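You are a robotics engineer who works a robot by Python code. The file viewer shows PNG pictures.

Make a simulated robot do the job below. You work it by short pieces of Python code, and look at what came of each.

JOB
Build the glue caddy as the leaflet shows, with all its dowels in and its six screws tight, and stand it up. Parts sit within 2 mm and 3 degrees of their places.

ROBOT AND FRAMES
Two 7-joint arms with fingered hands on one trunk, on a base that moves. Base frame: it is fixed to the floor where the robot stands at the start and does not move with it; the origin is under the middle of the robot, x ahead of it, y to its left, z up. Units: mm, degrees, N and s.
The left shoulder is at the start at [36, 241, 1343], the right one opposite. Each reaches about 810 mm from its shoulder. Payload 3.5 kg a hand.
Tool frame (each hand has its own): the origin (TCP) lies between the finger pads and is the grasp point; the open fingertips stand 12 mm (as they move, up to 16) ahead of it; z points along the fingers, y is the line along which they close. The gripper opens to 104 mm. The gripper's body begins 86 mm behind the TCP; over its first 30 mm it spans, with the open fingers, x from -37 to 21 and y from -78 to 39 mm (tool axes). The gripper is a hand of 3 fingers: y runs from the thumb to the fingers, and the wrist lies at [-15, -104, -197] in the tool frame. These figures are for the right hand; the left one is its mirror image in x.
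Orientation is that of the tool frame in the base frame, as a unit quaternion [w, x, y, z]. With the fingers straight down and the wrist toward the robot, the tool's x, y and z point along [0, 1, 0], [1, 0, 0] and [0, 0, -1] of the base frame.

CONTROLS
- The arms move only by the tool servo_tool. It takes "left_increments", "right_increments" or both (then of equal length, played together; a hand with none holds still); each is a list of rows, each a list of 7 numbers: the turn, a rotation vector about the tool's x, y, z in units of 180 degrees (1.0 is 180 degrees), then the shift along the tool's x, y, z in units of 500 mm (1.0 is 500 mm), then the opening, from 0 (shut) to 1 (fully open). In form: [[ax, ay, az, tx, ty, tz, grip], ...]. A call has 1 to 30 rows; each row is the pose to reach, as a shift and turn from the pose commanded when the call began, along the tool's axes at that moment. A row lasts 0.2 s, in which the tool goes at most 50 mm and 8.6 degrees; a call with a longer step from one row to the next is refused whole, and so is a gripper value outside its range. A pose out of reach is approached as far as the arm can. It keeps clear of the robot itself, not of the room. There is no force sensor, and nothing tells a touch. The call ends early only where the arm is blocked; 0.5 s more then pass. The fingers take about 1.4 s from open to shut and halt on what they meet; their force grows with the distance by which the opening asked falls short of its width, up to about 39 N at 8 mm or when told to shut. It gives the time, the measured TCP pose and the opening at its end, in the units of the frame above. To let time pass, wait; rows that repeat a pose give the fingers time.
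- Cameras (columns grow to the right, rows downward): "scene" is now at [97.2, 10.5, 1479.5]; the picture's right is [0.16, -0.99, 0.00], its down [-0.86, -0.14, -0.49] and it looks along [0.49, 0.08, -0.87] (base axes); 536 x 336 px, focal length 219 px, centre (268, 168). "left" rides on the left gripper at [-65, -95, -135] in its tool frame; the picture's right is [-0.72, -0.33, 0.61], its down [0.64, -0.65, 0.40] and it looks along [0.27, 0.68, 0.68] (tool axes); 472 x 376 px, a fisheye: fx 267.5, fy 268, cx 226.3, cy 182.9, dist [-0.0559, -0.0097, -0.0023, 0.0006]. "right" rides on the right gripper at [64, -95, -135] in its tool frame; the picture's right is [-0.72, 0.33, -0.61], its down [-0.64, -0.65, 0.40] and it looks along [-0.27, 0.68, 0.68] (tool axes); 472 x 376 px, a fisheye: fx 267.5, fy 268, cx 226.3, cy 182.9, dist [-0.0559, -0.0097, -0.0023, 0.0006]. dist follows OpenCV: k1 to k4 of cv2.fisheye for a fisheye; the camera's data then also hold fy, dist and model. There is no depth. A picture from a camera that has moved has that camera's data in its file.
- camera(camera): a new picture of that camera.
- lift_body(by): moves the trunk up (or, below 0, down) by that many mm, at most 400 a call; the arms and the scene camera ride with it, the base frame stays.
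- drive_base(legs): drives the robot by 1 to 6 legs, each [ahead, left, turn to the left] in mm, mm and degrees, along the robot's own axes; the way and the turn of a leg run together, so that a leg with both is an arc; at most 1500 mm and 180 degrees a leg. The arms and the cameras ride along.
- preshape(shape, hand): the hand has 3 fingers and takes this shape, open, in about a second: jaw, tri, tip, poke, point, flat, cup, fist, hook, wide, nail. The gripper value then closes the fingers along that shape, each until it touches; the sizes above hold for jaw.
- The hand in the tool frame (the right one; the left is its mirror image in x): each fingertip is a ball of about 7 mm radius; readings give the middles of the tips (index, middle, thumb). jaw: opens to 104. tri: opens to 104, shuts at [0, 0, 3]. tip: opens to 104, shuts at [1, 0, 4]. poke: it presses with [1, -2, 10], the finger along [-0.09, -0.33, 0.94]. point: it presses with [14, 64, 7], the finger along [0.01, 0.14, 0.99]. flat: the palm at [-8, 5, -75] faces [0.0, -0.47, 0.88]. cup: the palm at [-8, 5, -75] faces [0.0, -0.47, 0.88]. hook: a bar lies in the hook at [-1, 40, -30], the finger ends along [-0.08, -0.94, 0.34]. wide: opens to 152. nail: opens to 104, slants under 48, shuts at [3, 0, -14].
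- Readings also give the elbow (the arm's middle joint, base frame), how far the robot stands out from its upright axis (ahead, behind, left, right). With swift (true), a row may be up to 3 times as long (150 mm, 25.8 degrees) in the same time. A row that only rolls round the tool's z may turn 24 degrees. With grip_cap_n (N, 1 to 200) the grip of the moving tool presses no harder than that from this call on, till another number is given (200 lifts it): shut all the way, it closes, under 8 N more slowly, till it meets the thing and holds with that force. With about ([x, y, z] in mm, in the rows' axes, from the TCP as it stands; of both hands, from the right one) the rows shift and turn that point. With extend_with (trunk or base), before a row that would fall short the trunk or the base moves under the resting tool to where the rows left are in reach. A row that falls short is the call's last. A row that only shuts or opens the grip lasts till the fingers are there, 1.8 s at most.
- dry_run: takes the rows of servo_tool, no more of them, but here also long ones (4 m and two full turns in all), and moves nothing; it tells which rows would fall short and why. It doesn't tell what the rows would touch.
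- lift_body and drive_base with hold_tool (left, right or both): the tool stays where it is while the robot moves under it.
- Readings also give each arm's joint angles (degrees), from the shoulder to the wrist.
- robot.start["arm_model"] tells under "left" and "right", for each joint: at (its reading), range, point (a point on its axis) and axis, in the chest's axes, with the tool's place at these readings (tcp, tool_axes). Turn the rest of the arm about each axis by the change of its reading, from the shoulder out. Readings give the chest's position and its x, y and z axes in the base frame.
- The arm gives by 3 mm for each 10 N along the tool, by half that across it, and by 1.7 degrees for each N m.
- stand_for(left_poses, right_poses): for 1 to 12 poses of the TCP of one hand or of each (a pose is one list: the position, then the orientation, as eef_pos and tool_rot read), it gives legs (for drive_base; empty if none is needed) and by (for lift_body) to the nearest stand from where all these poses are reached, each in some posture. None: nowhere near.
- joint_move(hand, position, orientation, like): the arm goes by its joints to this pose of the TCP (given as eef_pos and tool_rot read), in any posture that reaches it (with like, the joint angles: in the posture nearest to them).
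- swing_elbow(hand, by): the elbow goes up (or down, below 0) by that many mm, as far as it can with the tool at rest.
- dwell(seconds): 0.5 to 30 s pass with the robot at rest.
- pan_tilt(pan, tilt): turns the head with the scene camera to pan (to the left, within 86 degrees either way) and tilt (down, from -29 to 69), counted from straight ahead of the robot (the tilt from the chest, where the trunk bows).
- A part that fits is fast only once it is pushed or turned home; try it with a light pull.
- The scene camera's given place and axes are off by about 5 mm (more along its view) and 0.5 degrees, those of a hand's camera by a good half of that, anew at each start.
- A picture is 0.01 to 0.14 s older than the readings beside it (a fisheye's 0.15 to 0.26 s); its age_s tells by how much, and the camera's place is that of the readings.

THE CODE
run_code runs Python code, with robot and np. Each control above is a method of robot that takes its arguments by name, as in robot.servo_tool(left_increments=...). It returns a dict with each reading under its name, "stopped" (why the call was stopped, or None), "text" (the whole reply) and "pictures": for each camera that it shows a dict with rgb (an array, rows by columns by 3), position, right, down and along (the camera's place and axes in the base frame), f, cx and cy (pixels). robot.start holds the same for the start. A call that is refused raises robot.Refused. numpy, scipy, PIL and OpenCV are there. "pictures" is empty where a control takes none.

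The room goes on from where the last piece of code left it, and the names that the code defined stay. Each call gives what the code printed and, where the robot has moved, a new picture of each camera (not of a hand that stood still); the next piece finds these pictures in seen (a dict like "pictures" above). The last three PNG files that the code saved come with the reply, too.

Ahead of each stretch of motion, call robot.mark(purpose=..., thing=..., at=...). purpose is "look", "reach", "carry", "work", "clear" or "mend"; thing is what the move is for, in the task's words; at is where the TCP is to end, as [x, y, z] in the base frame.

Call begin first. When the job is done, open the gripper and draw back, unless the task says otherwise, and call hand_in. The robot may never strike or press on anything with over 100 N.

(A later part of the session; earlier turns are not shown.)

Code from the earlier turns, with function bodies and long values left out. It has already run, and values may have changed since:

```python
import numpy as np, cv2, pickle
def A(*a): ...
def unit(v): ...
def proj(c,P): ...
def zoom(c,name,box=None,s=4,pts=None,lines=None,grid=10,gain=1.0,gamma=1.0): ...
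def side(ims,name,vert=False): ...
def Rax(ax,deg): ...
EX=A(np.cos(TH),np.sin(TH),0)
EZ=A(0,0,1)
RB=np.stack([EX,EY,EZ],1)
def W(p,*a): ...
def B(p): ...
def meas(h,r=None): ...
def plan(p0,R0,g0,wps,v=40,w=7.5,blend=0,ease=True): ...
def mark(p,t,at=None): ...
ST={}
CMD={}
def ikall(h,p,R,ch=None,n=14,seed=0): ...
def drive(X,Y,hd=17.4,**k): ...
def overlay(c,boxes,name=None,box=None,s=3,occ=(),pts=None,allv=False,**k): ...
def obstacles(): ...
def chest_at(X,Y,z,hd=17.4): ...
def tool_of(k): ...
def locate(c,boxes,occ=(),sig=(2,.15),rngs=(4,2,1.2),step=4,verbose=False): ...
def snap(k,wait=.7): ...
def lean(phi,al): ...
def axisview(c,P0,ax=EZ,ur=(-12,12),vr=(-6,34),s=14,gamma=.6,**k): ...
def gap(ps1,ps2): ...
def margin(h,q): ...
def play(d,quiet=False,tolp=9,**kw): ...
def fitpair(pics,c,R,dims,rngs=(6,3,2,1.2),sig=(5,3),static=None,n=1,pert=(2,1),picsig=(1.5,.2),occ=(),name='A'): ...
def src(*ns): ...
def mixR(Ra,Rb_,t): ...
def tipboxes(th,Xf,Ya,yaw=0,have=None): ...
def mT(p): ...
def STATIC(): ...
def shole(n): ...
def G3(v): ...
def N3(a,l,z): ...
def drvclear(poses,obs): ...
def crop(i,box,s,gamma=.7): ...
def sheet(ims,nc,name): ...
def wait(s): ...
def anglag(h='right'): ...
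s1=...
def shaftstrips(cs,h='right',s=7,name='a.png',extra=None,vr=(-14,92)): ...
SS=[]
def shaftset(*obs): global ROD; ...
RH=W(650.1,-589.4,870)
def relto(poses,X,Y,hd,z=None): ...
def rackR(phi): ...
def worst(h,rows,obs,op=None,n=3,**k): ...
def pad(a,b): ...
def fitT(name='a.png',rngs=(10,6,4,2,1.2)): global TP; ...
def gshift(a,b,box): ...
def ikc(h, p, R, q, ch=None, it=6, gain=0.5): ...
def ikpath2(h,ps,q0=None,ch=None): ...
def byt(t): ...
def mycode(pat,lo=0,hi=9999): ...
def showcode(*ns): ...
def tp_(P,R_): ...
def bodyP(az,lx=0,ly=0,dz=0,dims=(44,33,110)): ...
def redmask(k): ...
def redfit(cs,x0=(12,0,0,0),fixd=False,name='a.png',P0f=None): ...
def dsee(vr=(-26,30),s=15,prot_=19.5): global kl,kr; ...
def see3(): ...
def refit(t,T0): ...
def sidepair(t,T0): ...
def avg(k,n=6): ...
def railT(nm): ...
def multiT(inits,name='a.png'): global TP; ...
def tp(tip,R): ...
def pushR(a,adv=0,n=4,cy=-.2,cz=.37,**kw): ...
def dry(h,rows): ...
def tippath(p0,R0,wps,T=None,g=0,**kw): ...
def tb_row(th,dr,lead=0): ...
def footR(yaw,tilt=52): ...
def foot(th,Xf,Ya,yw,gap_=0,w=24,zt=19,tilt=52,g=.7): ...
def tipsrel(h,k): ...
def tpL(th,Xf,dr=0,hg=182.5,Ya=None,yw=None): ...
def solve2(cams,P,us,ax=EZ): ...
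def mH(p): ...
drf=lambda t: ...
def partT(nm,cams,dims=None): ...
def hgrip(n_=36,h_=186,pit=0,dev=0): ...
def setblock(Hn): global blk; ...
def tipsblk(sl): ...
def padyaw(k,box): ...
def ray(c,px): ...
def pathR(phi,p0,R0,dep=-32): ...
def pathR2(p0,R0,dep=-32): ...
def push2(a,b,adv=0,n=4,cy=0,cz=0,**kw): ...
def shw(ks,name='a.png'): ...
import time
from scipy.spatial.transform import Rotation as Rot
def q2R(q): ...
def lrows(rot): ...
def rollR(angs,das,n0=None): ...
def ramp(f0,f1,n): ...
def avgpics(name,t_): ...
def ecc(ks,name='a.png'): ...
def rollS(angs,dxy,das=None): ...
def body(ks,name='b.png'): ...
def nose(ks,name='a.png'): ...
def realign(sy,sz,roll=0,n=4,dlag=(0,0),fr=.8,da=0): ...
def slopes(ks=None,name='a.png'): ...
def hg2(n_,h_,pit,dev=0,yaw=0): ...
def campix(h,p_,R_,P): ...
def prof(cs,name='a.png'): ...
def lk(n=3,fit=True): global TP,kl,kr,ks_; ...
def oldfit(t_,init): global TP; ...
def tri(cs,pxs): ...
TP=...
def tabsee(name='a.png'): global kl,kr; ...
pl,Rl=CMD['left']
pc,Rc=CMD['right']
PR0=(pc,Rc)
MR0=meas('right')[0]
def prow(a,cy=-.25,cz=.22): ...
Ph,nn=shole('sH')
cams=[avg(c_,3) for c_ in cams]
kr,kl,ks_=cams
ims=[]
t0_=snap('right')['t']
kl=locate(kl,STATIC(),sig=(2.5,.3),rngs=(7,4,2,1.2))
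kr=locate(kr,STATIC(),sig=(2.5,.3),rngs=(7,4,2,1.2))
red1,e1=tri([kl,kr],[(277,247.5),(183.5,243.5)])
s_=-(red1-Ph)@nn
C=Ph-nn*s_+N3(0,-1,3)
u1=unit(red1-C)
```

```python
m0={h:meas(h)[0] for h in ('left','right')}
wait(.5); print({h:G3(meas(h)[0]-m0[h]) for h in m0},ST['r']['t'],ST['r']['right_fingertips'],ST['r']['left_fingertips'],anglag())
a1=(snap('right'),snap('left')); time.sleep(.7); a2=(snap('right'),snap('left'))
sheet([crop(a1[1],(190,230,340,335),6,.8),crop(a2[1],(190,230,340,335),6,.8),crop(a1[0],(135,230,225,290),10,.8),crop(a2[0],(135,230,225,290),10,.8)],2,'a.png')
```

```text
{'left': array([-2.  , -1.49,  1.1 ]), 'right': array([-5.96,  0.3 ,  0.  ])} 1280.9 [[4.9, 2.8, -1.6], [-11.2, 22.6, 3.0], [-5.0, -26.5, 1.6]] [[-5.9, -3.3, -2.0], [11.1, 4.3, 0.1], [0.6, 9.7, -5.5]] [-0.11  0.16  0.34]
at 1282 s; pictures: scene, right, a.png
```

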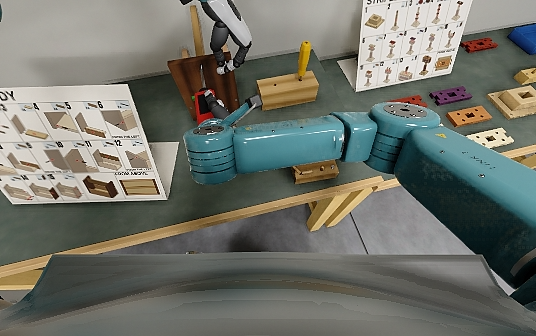

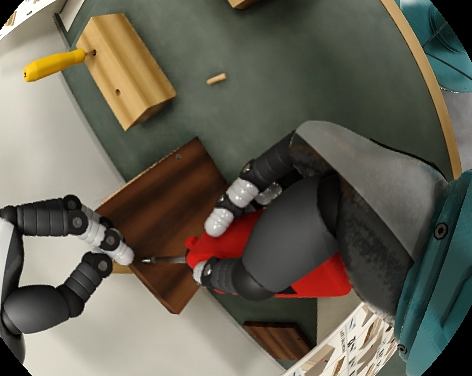

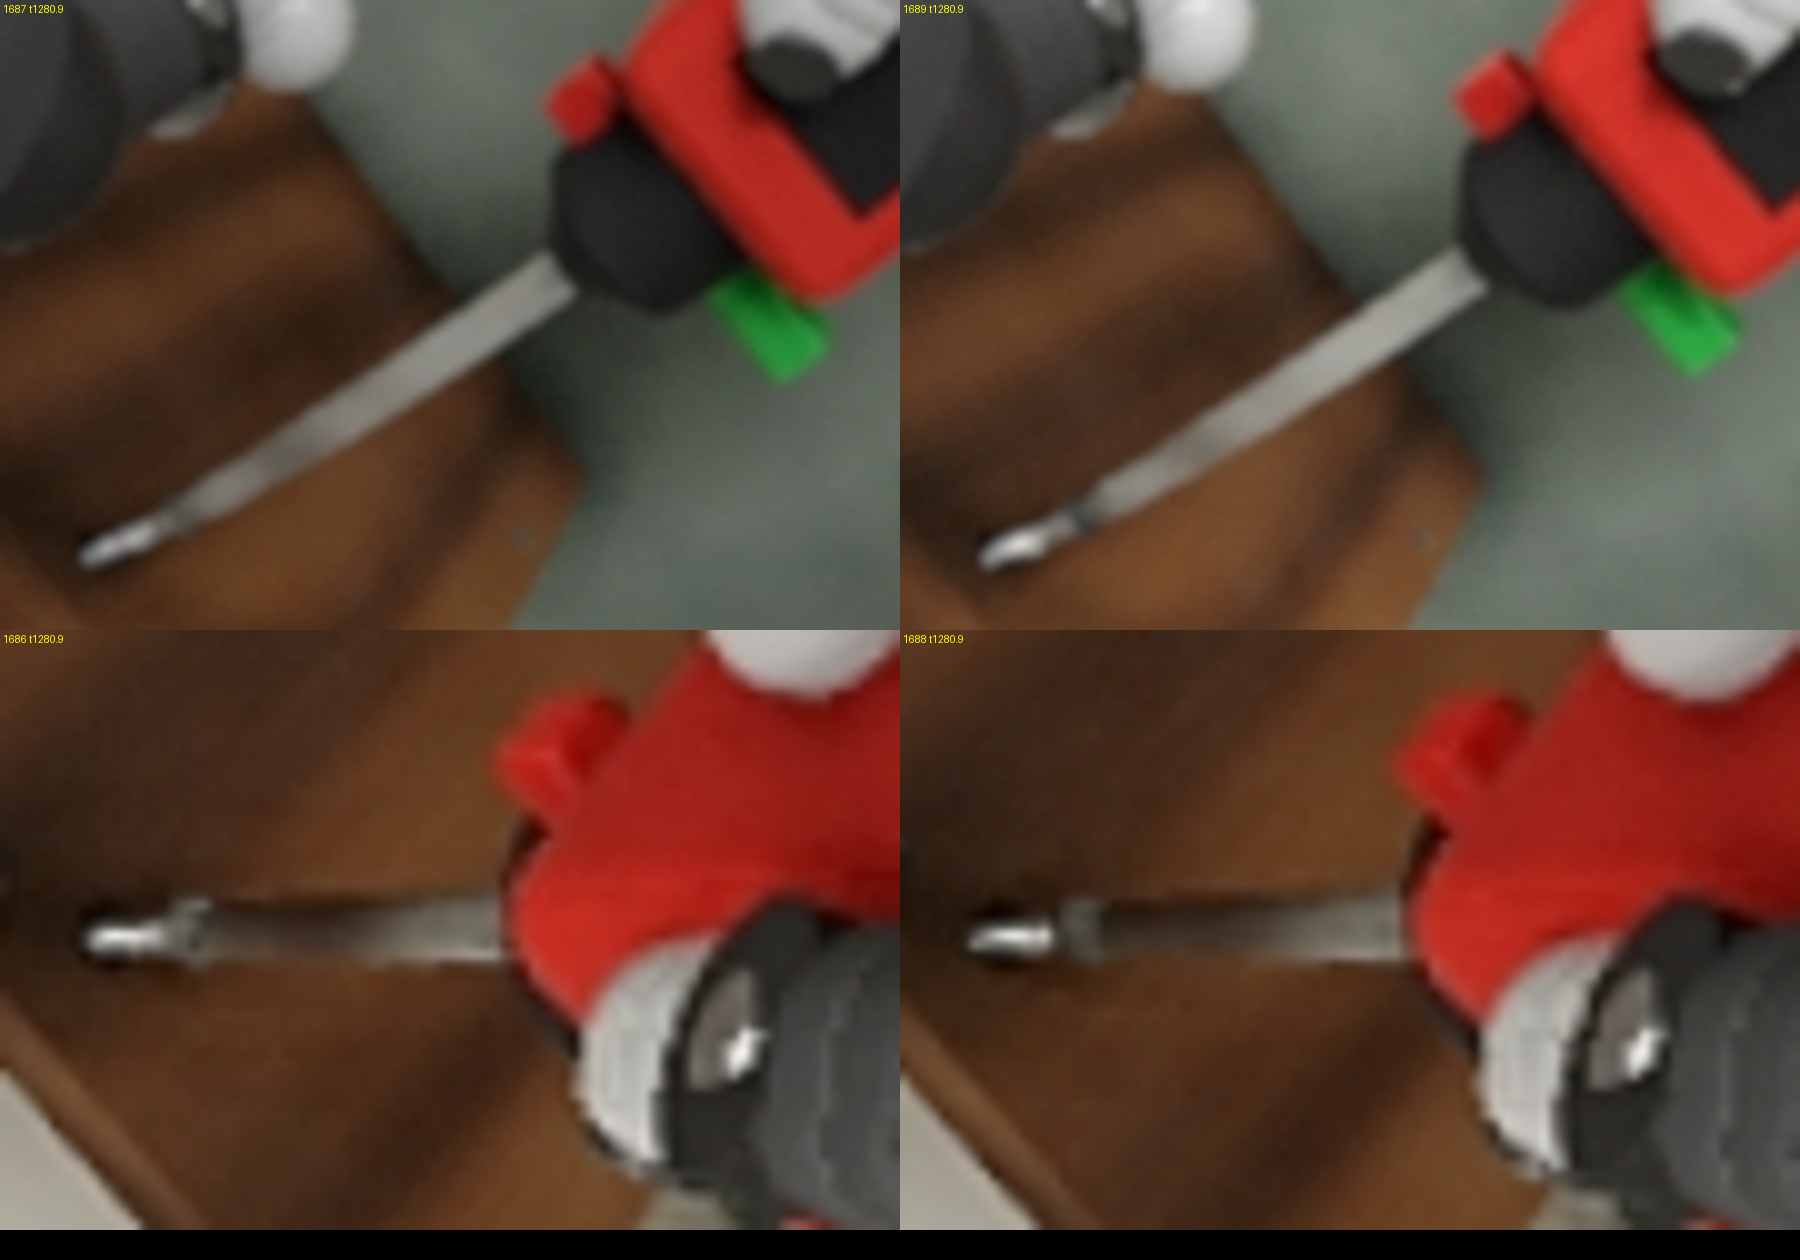

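```python
pc,Rc=CMD['right']
mark('mend','driver',pc-nn*6)
play({'right':[(pc-nn*4,Rc,0),(pc-nn*6.5,Rc,0)]},quiet=True,tolp=40)
print(ST['r']['t'],G3(meas('right')[0]-CMD['right'][0]),ST['r']['right_fingertips'],anglag())
a1=(snap('right'),snap('left'))
side([crop(a1[1],(170,110,450,350),4,.8),crop(a1[0],(120,150,360,310),3,.8)],'a.png')
```

```text
1283.0 [-0.08  1.73  0.7 ] [[4.6, 2.7, -2.8], [-10.8, 24.1, 3.0], [-5.0, -26.5, 1.6]] [-0.34  0.17  0.34]
at 1284 s; pictures: scene, a.png
```

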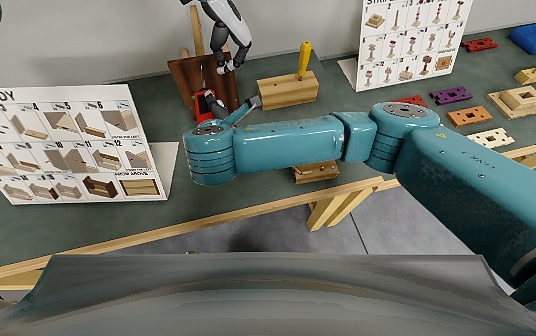

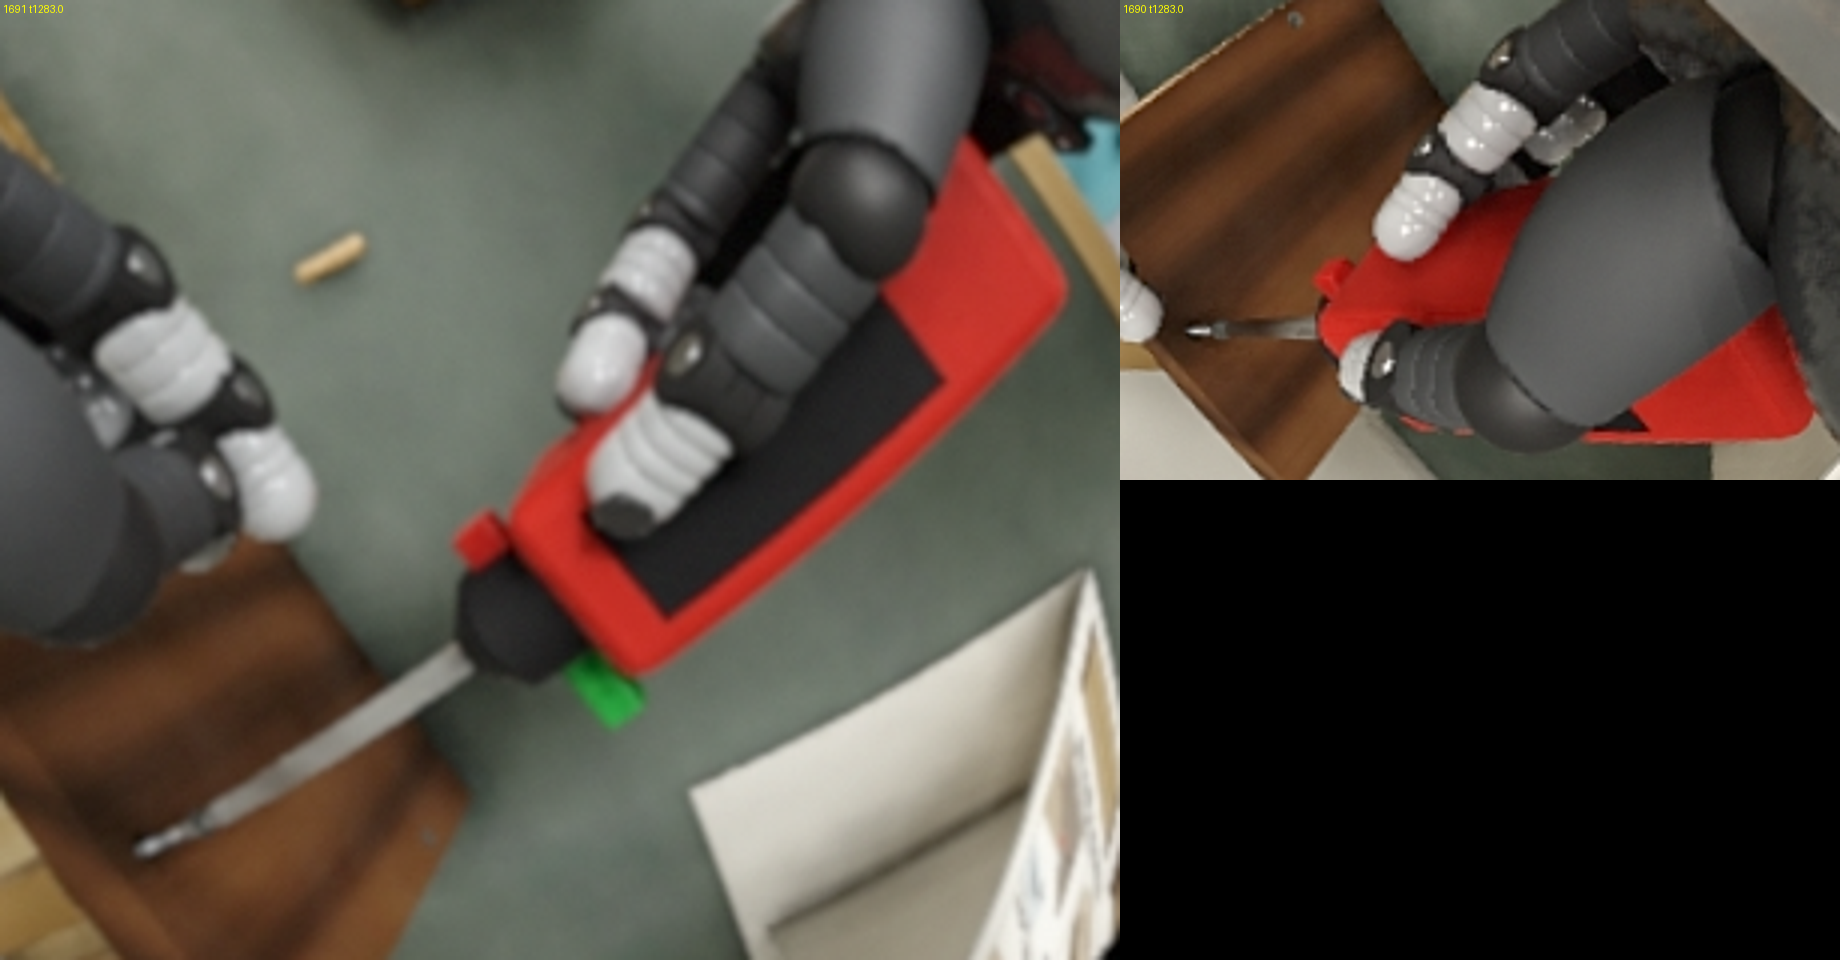

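```python
cams=fitT(name=None,rngs=(4,2,1.2)); cams=[avg(c_,2) for c_ in cams]; kr,kl,ks_=cams; Ph,nn=shole('sH')
side([zoom(kl,None,(190,130,450,340),4,gamma=.8,grid=20),zoom(kr,None,(130,180,360,310),4,gamma=.8,grid=20)],'a.png')
zoom(ks_,'b.png',(180,60,250,140),11,gamma=.8,grid=10)
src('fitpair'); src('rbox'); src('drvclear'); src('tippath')
```

```text
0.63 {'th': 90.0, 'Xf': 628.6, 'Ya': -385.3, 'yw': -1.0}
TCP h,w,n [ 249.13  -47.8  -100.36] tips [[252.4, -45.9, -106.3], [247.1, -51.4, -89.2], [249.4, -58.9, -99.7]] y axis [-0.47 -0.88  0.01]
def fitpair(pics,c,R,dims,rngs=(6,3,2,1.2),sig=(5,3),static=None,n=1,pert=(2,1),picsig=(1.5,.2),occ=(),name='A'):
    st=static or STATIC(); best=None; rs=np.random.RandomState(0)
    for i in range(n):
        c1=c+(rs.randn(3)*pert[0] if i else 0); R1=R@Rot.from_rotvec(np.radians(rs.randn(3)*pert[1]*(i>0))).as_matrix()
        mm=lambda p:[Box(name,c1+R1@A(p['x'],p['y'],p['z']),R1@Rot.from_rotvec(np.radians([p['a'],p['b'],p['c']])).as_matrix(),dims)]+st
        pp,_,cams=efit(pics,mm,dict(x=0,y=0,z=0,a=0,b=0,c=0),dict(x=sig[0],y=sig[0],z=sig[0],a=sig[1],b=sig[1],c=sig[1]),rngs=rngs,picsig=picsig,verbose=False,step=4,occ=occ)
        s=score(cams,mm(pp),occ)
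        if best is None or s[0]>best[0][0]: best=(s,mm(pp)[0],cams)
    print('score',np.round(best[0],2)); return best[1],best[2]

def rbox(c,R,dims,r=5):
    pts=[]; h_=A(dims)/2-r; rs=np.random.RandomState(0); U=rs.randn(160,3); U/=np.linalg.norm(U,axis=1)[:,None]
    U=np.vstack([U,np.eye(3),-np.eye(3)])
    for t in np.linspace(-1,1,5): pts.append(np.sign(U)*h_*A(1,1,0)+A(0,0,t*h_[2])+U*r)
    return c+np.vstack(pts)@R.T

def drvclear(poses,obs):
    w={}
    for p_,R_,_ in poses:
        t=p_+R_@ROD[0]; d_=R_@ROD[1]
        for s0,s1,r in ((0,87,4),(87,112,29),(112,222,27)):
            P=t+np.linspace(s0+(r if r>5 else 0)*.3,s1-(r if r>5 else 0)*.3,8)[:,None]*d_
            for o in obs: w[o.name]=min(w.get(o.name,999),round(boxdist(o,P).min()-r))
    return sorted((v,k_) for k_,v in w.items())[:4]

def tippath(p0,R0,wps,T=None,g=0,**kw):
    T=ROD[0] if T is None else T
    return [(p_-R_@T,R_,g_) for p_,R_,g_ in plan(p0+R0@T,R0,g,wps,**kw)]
at 1288 s; pictures: a.png, b.png
```

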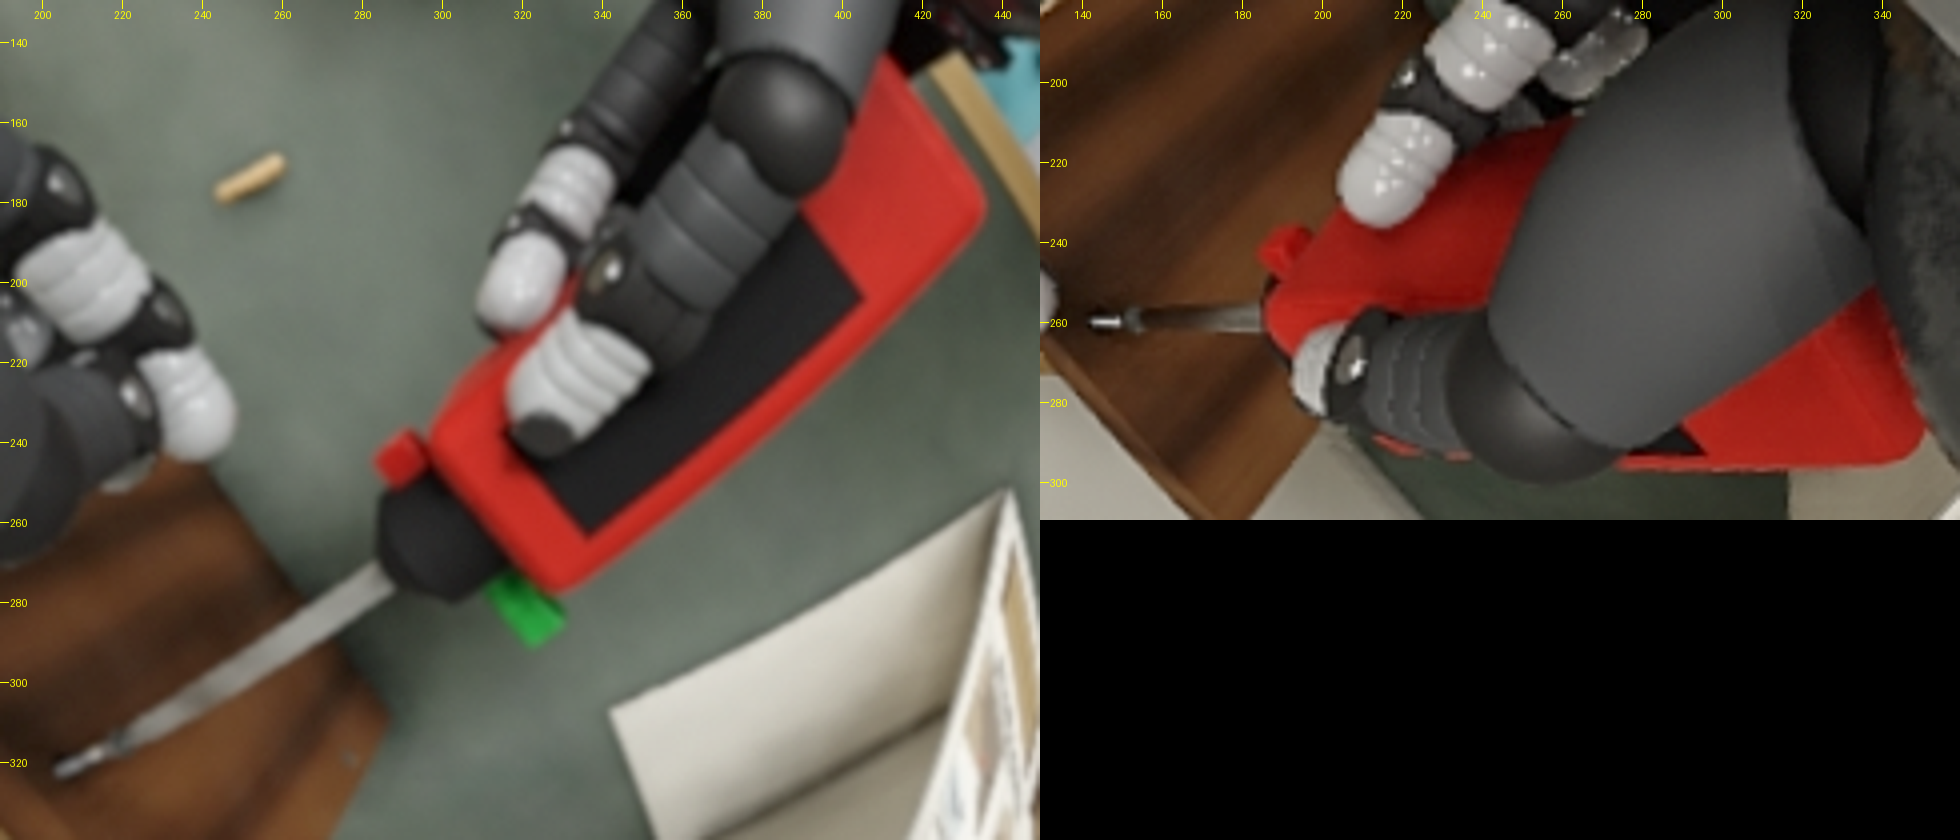

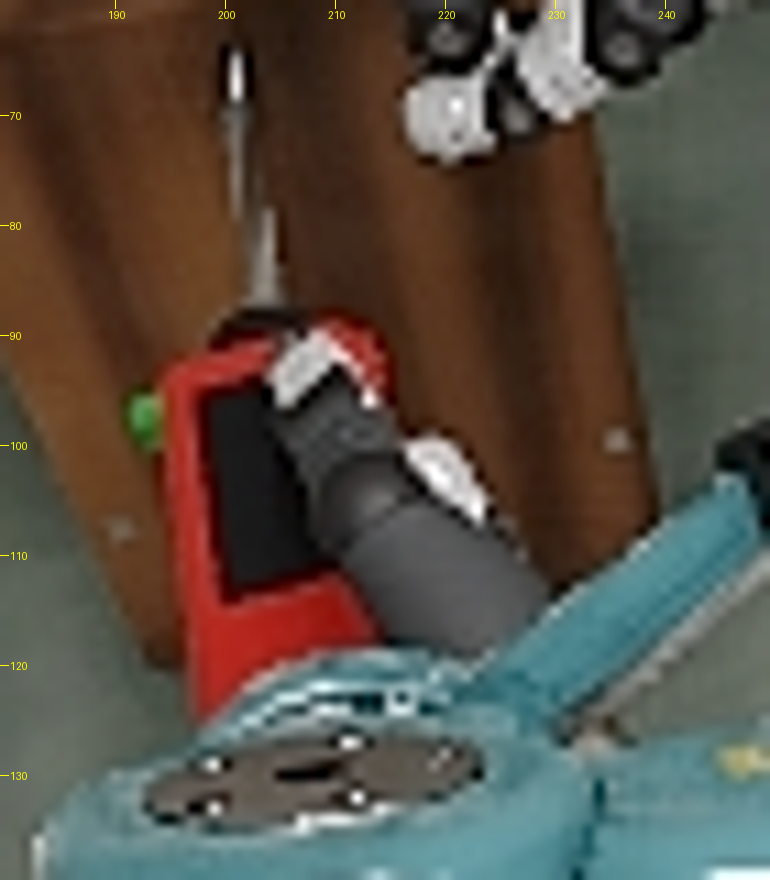

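```python
t0=Ph-nn*19+N3(0,1,0); d0=unit(N3(-1,-.02,.04)); ux=unit(N3(0,-.91,.42)); ux=unit(ux-d0*(ux@d0)); Rb=np.stack([ux,np.cross(d0,ux),d0],1)
bx,cs=fitpair([kr,kl,ks_],t0+d0*167,Rb,(41,30,107),static=mT(TP),rngs=(8,5,3,2),sig=(6,5),n=3)
p,R=tool_of(kr); print(G3(bx.c-Ph),G3(bx.R[:,2]),G3(bx.R[:,0]),'tool: c',R.T@(bx.c-p),'d',R.T@bx.R[:,2],'u',R.T@bx.R[:,0])
tips=p+A(ST['r']['right_fingertips'])@R.T; print('tips in body',((tips-bx.c)@bx.R).round(1).tolist())
ROD=(R.T@(t0-p),R.T@unit(bx.c-t0)); print(ROD)
t,d=shaftstrips([kr,kl,ks_],vr=(-24,90),s=8,name='b.png'); print([(G3(u_)) for c_,u_ in SS[:3]])
side([overlay(c_,[bx],None,s=2,gamma=.8) for c_ in cs[:2]],'a.png')
```

```text
score [   0.58 1052.  ]
[-186.14   -2.93   10.25] [-0.98 -0.06  0.2 ] [ 0.14 -0.89  0.43] tool: c [-26.43   0.66 -30.37] d [-0.05 -0.2  -0.98] u [ 0.97 -0.22 -0.01]
tips in body [[29.6, -2.9, -29.1], [9.7, -18.7, -38.3], [26.8, 28.0, -26.9]]
(array([ -6.16,  13.27, 135.42]), array([-0.12, -0.08, -0.99]))
[array([0.02, 0.8 , 0.6 ]), array([-0.02,  0.99,  0.12]), array([-0.01,  0.99,  0.14])]
at 1288 s; pictures: b.png, a.png
```

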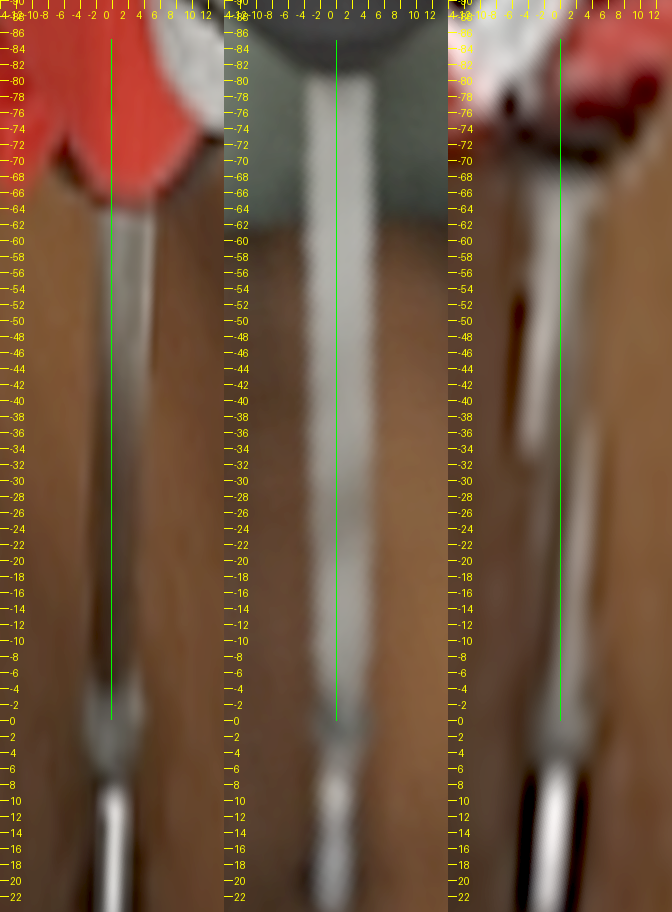

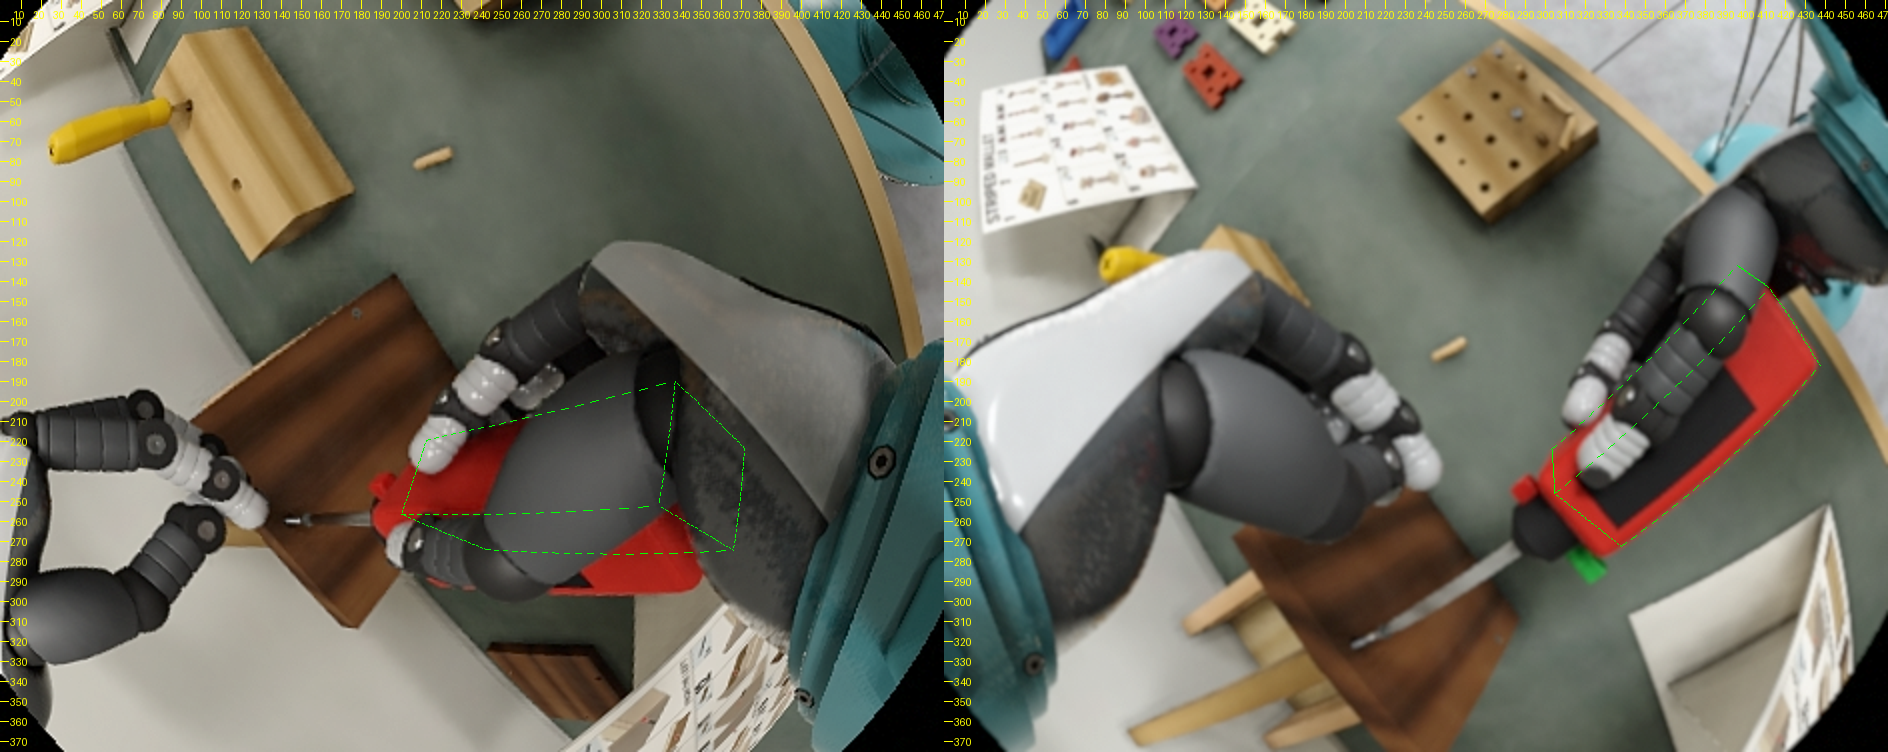

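```python
t,d=shaftset((0,1.8,None),(.5,.3,0),(0,0,None))
pc,Rc=CMD['right']; pl,Rl=CMD['left']; VO=tool_of(kr)[0]-meas('right')[0]; print(B(VO)-B(VO*0))
tb=tipboxes(90,TP['Xf'],TP['Ya'],TP['yw']); obsA=[o_ for o_ in obstacles() if o_.name!='red']+tb
t0=pc+Rc@ROD[0]; dS=Rc@ROD[1]
RLw=Rax(EZ,15)@hg2(0,0,-5)[1]; pLw=W(585,-385,1085)
print(campix('left',pLw,RLw,RH)[0],campix('left',pLw,RLw,RH+EZ*90)[0])
for phi in (-10,5,20,35):
    Rv=rackR(phi)
    wps=[(t0+dS*20,Rc,0),(W(580,-470,965),mixR(Rc,Rv,.3),0),(W(610,-560,925),mixR(Rc,Rv,.75),0),(RH-VO+EZ*26-EX*6,Rv,0),(RH-VO+EZ*10,Rv,0)]
    rows=tippath(pc,Rc,wps,v=22,w=6,blend=10); rr=ikpath2('right',rows+[(rows[-1][0]-EZ*74,Rv,0)])
    rowsL=plan(pl,Rl,.1,[(pLw,RLw,.45)],v=22,w=6); a_,b_=pad(rowsL,rows)
    print(phi,len(rows),round(np.degrees(Rot.from_matrix(Rv@Rc.T).magnitude())),worst('right',rows,obsA,op=.33,n=2)[2],drvclear(rows[3:-3],obsA)[:2],dry('right',rows+[(rows[-1][0]-EZ*74,Rv,0)]),rr[-1][0].round(),min(round(margin('right',r_[0])) for r_ in rr),gap(a_,b_),dry('left',rowsL))
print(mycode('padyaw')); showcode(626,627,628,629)
```

```text
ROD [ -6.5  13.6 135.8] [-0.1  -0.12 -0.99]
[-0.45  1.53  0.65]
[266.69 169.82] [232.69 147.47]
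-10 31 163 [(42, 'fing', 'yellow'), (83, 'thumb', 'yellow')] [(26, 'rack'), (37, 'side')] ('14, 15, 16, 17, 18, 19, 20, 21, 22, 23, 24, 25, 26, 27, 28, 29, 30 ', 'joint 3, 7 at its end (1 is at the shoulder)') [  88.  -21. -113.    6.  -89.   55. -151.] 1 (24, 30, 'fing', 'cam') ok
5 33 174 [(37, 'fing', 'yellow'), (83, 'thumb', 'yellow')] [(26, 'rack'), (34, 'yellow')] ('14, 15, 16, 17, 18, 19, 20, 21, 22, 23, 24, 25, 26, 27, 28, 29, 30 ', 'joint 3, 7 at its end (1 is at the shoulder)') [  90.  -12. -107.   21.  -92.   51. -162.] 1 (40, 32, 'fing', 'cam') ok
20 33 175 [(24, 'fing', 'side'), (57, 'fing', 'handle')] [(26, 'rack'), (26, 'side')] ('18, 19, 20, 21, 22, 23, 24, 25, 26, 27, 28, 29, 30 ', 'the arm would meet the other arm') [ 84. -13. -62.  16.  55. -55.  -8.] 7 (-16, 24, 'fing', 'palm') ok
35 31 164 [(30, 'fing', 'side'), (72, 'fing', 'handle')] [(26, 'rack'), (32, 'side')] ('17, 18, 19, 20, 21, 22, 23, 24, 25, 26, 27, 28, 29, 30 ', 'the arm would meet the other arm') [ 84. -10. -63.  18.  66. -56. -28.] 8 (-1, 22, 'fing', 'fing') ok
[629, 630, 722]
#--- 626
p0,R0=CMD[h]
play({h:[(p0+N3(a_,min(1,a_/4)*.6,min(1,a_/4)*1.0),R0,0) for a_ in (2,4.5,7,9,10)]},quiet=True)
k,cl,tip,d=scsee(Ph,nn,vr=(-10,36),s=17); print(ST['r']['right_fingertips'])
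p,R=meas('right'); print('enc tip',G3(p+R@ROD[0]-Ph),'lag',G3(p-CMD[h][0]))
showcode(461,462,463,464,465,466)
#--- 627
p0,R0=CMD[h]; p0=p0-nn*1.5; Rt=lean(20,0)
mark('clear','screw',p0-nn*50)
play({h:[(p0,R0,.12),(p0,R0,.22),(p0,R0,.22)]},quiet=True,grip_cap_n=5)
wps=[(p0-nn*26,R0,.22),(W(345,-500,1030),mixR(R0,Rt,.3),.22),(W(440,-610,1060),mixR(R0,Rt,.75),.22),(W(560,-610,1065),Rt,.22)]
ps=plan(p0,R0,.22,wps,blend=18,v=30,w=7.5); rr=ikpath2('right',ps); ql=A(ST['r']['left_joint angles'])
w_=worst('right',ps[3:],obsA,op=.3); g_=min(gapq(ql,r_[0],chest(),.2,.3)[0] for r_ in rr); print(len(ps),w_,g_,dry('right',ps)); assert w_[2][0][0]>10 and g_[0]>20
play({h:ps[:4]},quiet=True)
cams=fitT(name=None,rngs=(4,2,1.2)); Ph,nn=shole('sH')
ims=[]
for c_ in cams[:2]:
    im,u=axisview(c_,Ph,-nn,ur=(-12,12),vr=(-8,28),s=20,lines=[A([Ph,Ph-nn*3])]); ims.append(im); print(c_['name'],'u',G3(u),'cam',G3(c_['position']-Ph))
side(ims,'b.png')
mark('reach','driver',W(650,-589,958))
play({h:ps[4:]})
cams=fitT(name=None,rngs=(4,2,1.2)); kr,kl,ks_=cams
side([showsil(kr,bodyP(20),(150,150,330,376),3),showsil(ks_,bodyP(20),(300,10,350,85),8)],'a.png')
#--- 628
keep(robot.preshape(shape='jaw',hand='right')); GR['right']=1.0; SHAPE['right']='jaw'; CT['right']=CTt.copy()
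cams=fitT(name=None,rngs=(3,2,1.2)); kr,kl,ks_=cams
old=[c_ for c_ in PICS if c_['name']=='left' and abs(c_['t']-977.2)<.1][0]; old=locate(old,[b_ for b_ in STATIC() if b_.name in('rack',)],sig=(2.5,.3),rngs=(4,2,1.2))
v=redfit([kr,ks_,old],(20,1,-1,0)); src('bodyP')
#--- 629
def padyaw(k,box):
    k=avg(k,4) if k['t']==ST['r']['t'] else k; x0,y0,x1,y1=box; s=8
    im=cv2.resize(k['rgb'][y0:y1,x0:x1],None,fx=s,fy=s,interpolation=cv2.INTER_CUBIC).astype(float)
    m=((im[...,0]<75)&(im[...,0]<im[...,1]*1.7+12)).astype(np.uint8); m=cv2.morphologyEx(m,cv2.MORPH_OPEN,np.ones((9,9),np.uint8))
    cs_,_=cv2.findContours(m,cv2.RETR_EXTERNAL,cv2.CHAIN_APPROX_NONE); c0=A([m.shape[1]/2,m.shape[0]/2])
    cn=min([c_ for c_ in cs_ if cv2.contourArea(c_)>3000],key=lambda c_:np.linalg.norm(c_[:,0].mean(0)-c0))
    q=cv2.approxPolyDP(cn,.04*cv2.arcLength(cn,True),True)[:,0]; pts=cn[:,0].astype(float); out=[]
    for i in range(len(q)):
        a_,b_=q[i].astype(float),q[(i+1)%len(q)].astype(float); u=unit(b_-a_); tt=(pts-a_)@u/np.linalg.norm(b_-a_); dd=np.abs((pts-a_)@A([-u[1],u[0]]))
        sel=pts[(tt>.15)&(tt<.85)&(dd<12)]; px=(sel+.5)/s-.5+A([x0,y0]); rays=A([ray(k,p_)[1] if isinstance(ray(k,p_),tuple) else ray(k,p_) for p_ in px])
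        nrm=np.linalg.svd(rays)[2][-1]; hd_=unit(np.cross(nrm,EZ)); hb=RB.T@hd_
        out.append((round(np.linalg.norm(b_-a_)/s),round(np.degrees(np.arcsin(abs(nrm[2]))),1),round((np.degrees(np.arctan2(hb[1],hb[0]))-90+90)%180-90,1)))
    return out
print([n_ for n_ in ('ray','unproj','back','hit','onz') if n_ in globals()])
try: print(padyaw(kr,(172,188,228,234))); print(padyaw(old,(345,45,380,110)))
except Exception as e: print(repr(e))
at 1297 s; pictures: scene
```

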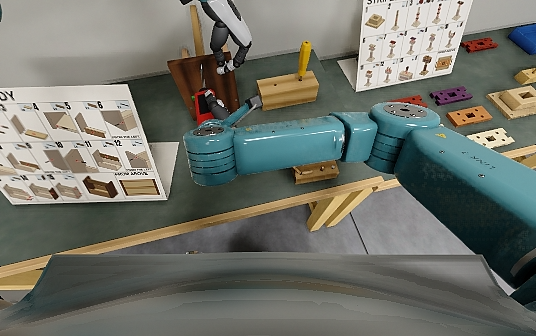

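```python
pLw=W(570,-350,1095); RLw=Rax(EZ,15)@hg2(0,0,-5)[1]; print(campix('left',pLw,RLw,RH)[0],campix('left',pLw,RLw,RH+EZ*90)[0])
rowsL=plan(pl,Rl,.1,[(pLw,RLw,.45)],v=22,w=6)
cand={}
for phi in (20,35,50,65):
    Rv=rackR(phi); R1_=Rax(-dS,38)@Rc; R2_=mixR(Rax(-dS,75)@Rc,Rv,.25)
    wps=[(t0+dS*18,Rc,0),(W(583,-440,985),R1_,0),(W(590,-510,945),R2_,0),(W(615,-570,920),mixR(R2_,Rv,.7),0),(RH-VO+EZ*26-EX*6,Rv,0),(RH-VO+EZ*10,Rv,0)]
    rows=tippath(pc,Rc,wps,v=22,w=7,blend=8); rr=ikpath2('right',rows+[(rows[-1][0]-EZ*74,Rv,0)]); a_,b_=pad(rowsL,rows); cand[phi]=(a_,b_)
    print(phi,len(rows),worst('right',rows,obsA,op=.33,n=2)[2],drvclear(rows[3:-3],obsA)[:2],dry('right',rows+[(rows[-1][0]-EZ*74,Rv,0)]),rr[-1][0].round(),min(round(margin('right',r_[0])) for r_ in rr),gap(a_,b_))
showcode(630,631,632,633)
```

```text
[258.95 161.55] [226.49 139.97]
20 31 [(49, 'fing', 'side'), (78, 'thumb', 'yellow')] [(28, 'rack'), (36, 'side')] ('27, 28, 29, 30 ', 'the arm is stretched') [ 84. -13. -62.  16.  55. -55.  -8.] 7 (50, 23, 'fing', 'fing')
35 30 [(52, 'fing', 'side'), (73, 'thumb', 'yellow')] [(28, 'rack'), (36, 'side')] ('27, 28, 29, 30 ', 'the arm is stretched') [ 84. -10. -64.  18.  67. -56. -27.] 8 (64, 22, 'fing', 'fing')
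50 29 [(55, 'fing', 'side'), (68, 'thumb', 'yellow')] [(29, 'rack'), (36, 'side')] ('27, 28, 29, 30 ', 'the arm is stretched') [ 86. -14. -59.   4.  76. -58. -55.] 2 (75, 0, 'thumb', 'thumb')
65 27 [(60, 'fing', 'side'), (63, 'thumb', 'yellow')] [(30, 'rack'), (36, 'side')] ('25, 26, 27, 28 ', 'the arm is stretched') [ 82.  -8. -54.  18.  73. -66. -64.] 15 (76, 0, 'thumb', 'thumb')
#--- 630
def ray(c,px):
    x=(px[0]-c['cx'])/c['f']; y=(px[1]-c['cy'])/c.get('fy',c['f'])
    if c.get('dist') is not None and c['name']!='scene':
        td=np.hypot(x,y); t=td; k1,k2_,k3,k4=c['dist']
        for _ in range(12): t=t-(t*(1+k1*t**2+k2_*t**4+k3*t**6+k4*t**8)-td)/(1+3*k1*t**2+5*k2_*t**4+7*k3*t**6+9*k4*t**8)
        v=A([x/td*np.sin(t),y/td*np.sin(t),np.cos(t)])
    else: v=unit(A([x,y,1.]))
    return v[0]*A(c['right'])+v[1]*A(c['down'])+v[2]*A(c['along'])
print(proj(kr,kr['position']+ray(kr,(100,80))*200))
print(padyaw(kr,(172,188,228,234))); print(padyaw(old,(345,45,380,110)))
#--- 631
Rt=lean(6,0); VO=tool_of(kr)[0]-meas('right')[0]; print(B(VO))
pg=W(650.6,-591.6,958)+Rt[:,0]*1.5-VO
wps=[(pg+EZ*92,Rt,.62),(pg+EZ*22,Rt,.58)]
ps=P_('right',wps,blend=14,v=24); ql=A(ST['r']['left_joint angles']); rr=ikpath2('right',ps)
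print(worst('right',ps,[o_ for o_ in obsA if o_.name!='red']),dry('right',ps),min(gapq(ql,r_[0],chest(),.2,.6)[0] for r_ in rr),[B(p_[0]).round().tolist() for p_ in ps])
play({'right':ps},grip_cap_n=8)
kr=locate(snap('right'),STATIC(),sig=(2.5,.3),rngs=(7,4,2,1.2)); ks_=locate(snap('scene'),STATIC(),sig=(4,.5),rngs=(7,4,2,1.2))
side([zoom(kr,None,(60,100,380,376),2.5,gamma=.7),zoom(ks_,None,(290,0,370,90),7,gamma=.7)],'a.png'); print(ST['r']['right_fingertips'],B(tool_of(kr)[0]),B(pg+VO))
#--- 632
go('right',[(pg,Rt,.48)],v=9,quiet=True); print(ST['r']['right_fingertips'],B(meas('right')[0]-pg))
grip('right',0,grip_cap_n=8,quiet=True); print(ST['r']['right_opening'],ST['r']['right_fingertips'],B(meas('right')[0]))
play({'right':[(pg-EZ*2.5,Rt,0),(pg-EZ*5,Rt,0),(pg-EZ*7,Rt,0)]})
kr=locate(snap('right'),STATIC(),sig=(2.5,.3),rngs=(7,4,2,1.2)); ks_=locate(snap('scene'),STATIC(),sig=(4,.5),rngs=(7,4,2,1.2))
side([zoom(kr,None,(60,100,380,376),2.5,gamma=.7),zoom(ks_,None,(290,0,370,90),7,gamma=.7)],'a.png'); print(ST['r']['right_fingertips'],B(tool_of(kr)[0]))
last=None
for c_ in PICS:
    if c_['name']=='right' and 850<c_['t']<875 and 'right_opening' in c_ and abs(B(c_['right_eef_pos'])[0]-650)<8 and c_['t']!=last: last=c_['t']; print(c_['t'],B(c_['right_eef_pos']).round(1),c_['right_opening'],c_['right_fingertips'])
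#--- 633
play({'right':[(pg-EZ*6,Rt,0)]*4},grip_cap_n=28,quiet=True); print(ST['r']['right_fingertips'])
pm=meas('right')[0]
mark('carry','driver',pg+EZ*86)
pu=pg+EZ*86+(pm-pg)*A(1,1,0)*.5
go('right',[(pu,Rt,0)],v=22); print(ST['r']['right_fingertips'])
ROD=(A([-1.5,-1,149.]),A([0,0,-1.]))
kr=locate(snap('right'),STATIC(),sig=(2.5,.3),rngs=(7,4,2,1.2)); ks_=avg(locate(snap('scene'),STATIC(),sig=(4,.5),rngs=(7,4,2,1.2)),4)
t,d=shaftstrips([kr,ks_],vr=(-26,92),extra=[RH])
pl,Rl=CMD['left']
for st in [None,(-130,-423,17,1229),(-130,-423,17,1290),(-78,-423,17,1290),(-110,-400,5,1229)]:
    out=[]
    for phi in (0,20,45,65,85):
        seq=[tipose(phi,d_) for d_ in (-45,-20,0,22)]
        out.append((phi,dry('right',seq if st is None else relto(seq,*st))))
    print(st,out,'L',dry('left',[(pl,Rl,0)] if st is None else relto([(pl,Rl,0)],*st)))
at 1304 s; pictures: scene
```

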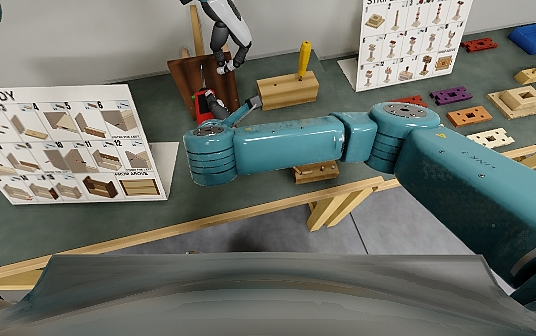

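```python
for phi in (-10,5,20,35):
    Rv=rackR(phi); seq=[(RH-VO+EZ*z-Rv@ROD[0],Rv,0) for z in (30,10,-64)]
    Rt=lean(phi-13,0); seq2=[(W(650.6,-591.6,958+z),Rt,0) for z in (0,90)]
    for st in [(-11,-407,3.4,1229),(5,-410,10,1229),(20,-415,14,1229)]:
        ch=chest_at(st[0],st[1],st[3],st[2]); s_=[ikall('right',p_,R_,ch,n=4) for p_,R_,_ in (seq[0],seq2[1])]
        print(phi,st,[(round(x[0][0]),round(x[0][1][3])) if x else None for x in s_],end=' | ')
    print()
uT2=R.T@unit(N3(0,-.91,.42)); print(uT2,[np.degrees(np.arctan2(*(RB.T@(rackR(ph_)@uT2))[[1,0]]))-90 for ph_ in (5,20,35)])
```

```text
-10 (-11, -407, 3.4, 1229) [None, (13, 39)] | -10 (5, -410, 10, 1229) [(21, 47), (22, 64)] | -10 (20, -415, 14, 1229) [(19, 63), (15, 76)] | 
5 (-11, -407, 3.4, 1229) [None, (17, 44)] | 5 (5, -410, 10, 1229) [(25, 53), (28, 67)] | 5 (20, -415, 14, 1229) [(23, 68), (22, 79)] | 
20 (-11, -407, 3.4, 1229) [(8, 16), (19, 43)] | 20 (5, -410, 10, 1229) [(28, 56), (33, 67)] | 20 (20, -415, 14, 1229) [(26, 70), (28, 79)] | 
35 (-11, -407, 3.4, 1229) [(9, 11), (19, 35)] | 35 (5, -410, 10, 1229) [(30, 56), (34, 63)] | 35 (20, -415, 14, 1229) [(29, 70), (32, 76)] | 
[ 0.97 -0.21 -0.15] [np.float64(16.65134947375286), np.float64(31.65134947375286), np.float64(46.651349473752845)]
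at 1304 s; pictures: none, as the robot has not moved
```

```python
phi=20; Rv=rackR(phi); R1_=Rax(-dS,38)@Rc; R2_=mixR(Rax(-dS,75)@Rc,Rv,.25)
wps=[(t0+dS*18,Rc,0),(W(583,-440,985),R1_,0),(W(590,-510,945),R2_,0),(W(612,-566,922),mixR(R2_,Rv,.7),0)]
rows=[(pc+dS*3,Rc,0)]+tippath(pc+dS*3,Rc,wps,v=22,w=7,blend=8); rowsL=plan(pl,Rl,.3,[(pLw,RLw,.45)],v=22,w=6); a_,b_=pad(rowsL,rows)
d1=dry('right',rows); print(d1,gap(a_,b_),dry('left',rowsL),dry('left',relto([rowsL[-1]],5,-410,10,1229)),dry('right',relto([rows[-1]],5,-410,10,1229))); assert d1=='ok'
mark('mend','driver',RH-Rv@ROD[0])
play({'left':a_,'right':b_},grip_cap_n=30); print(ST['r']['right_fingertips'],ST['r']['left_fingertips'])
drive(5,-410,10,hold_tool='both')
cams=fitT(name=None,rngs=(7,4,2,1.2)); kr,kl,ks_=cams; Ph,nn=shole('sH')
t,d=shaftstrips([kr,kl,ks_],vr=(-16,90),s=8); print(ST['r']['right_fingertips'],B(t),[B(u_)-B(0*u_) for c_,u_ in SS[:3]])
```

```text
ok (48, 24, 'fing', 'fing') ok ok ok
left bench [ 571.67 -353.11 1096.8 ] off [ 1.67 -3.11  1.8 ] ang [ 0.15 -0.12 -0.29] open 45.3 q [110.9, 48.5, -98.7, 91.2, 109.3, -56.2, -24.5] elbow [ 364.  -36. 1284.]
right bench [ 574.87 -518.12 1039.6 ] off [ 9.48  0.11 -1.62] ang [-0.74  1.56  0.26] open 25.8 q [67.8, -4.6, -47.3, 78.4, 20.8, -87.9, -7.4] elbow [ 264. -675. 1102.]
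t 1313.3 robot bench [  -9.99 -403.06] head 3.4 chest z 1229.6 stopped None
LAG right [ 9.48  0.11 -1.62] t: 1313.3
[[4.8, 2.9, -1.5], [-11.1, 27.4, 4.7], [-2.2, -24.6, 1.6]] [[-6.3, 29.5, 3.6], [11.2, 30.1, 3.7], [-0.2, -32.6, 2.7]]
left bench [ 572.45 -351.26 1095.3 ] off [0. 0. 0.] ang [0. 0. 0.] open 45.3 q [110.3, 40.0, -98.0, 87.6, 111.7, -55.8, -26.9] elbow [ 358.  -40. 1279.]
right bench [ 574.38 -517.65 1038.8 ] off [0. 0. 0.] ang [0. 0. 0.] open 25.7 q [63.7, 3.3, -44.9, 91.5, 19.4, -95.7, -3.3] elbow [ 299. -691. 1082.]
t 1315.2 robot bench [   4.35 -412.48] head 9.9 chest z 1227.6 stopped None
0.71 {'th': 90.1, 'Xf': 629.4, 'Ya': -384.9, 'yw': -0.9}
TCP h,w,n [296.72  33.43 -59.62] tips [[292.5, 3.4, -58.0], [294.0, 7.2, -40.9], [294.1, 65.0, -67.8]] y axis [-0.   -0.97  0.25]
[[4.8, 2.9, -1.5], [-11.1, 27.4, 4.7], [-2.9, -23.9, 2.6]] [ 618.05 -566.23  919.2 ] [array([-0.28, -0.95,  0.17]), array([-0.94, -0.29, -0.18]), array([-0.05, -0.97,  0.24])]
at 1315 s; pictures: scene, right, left, a.png
```

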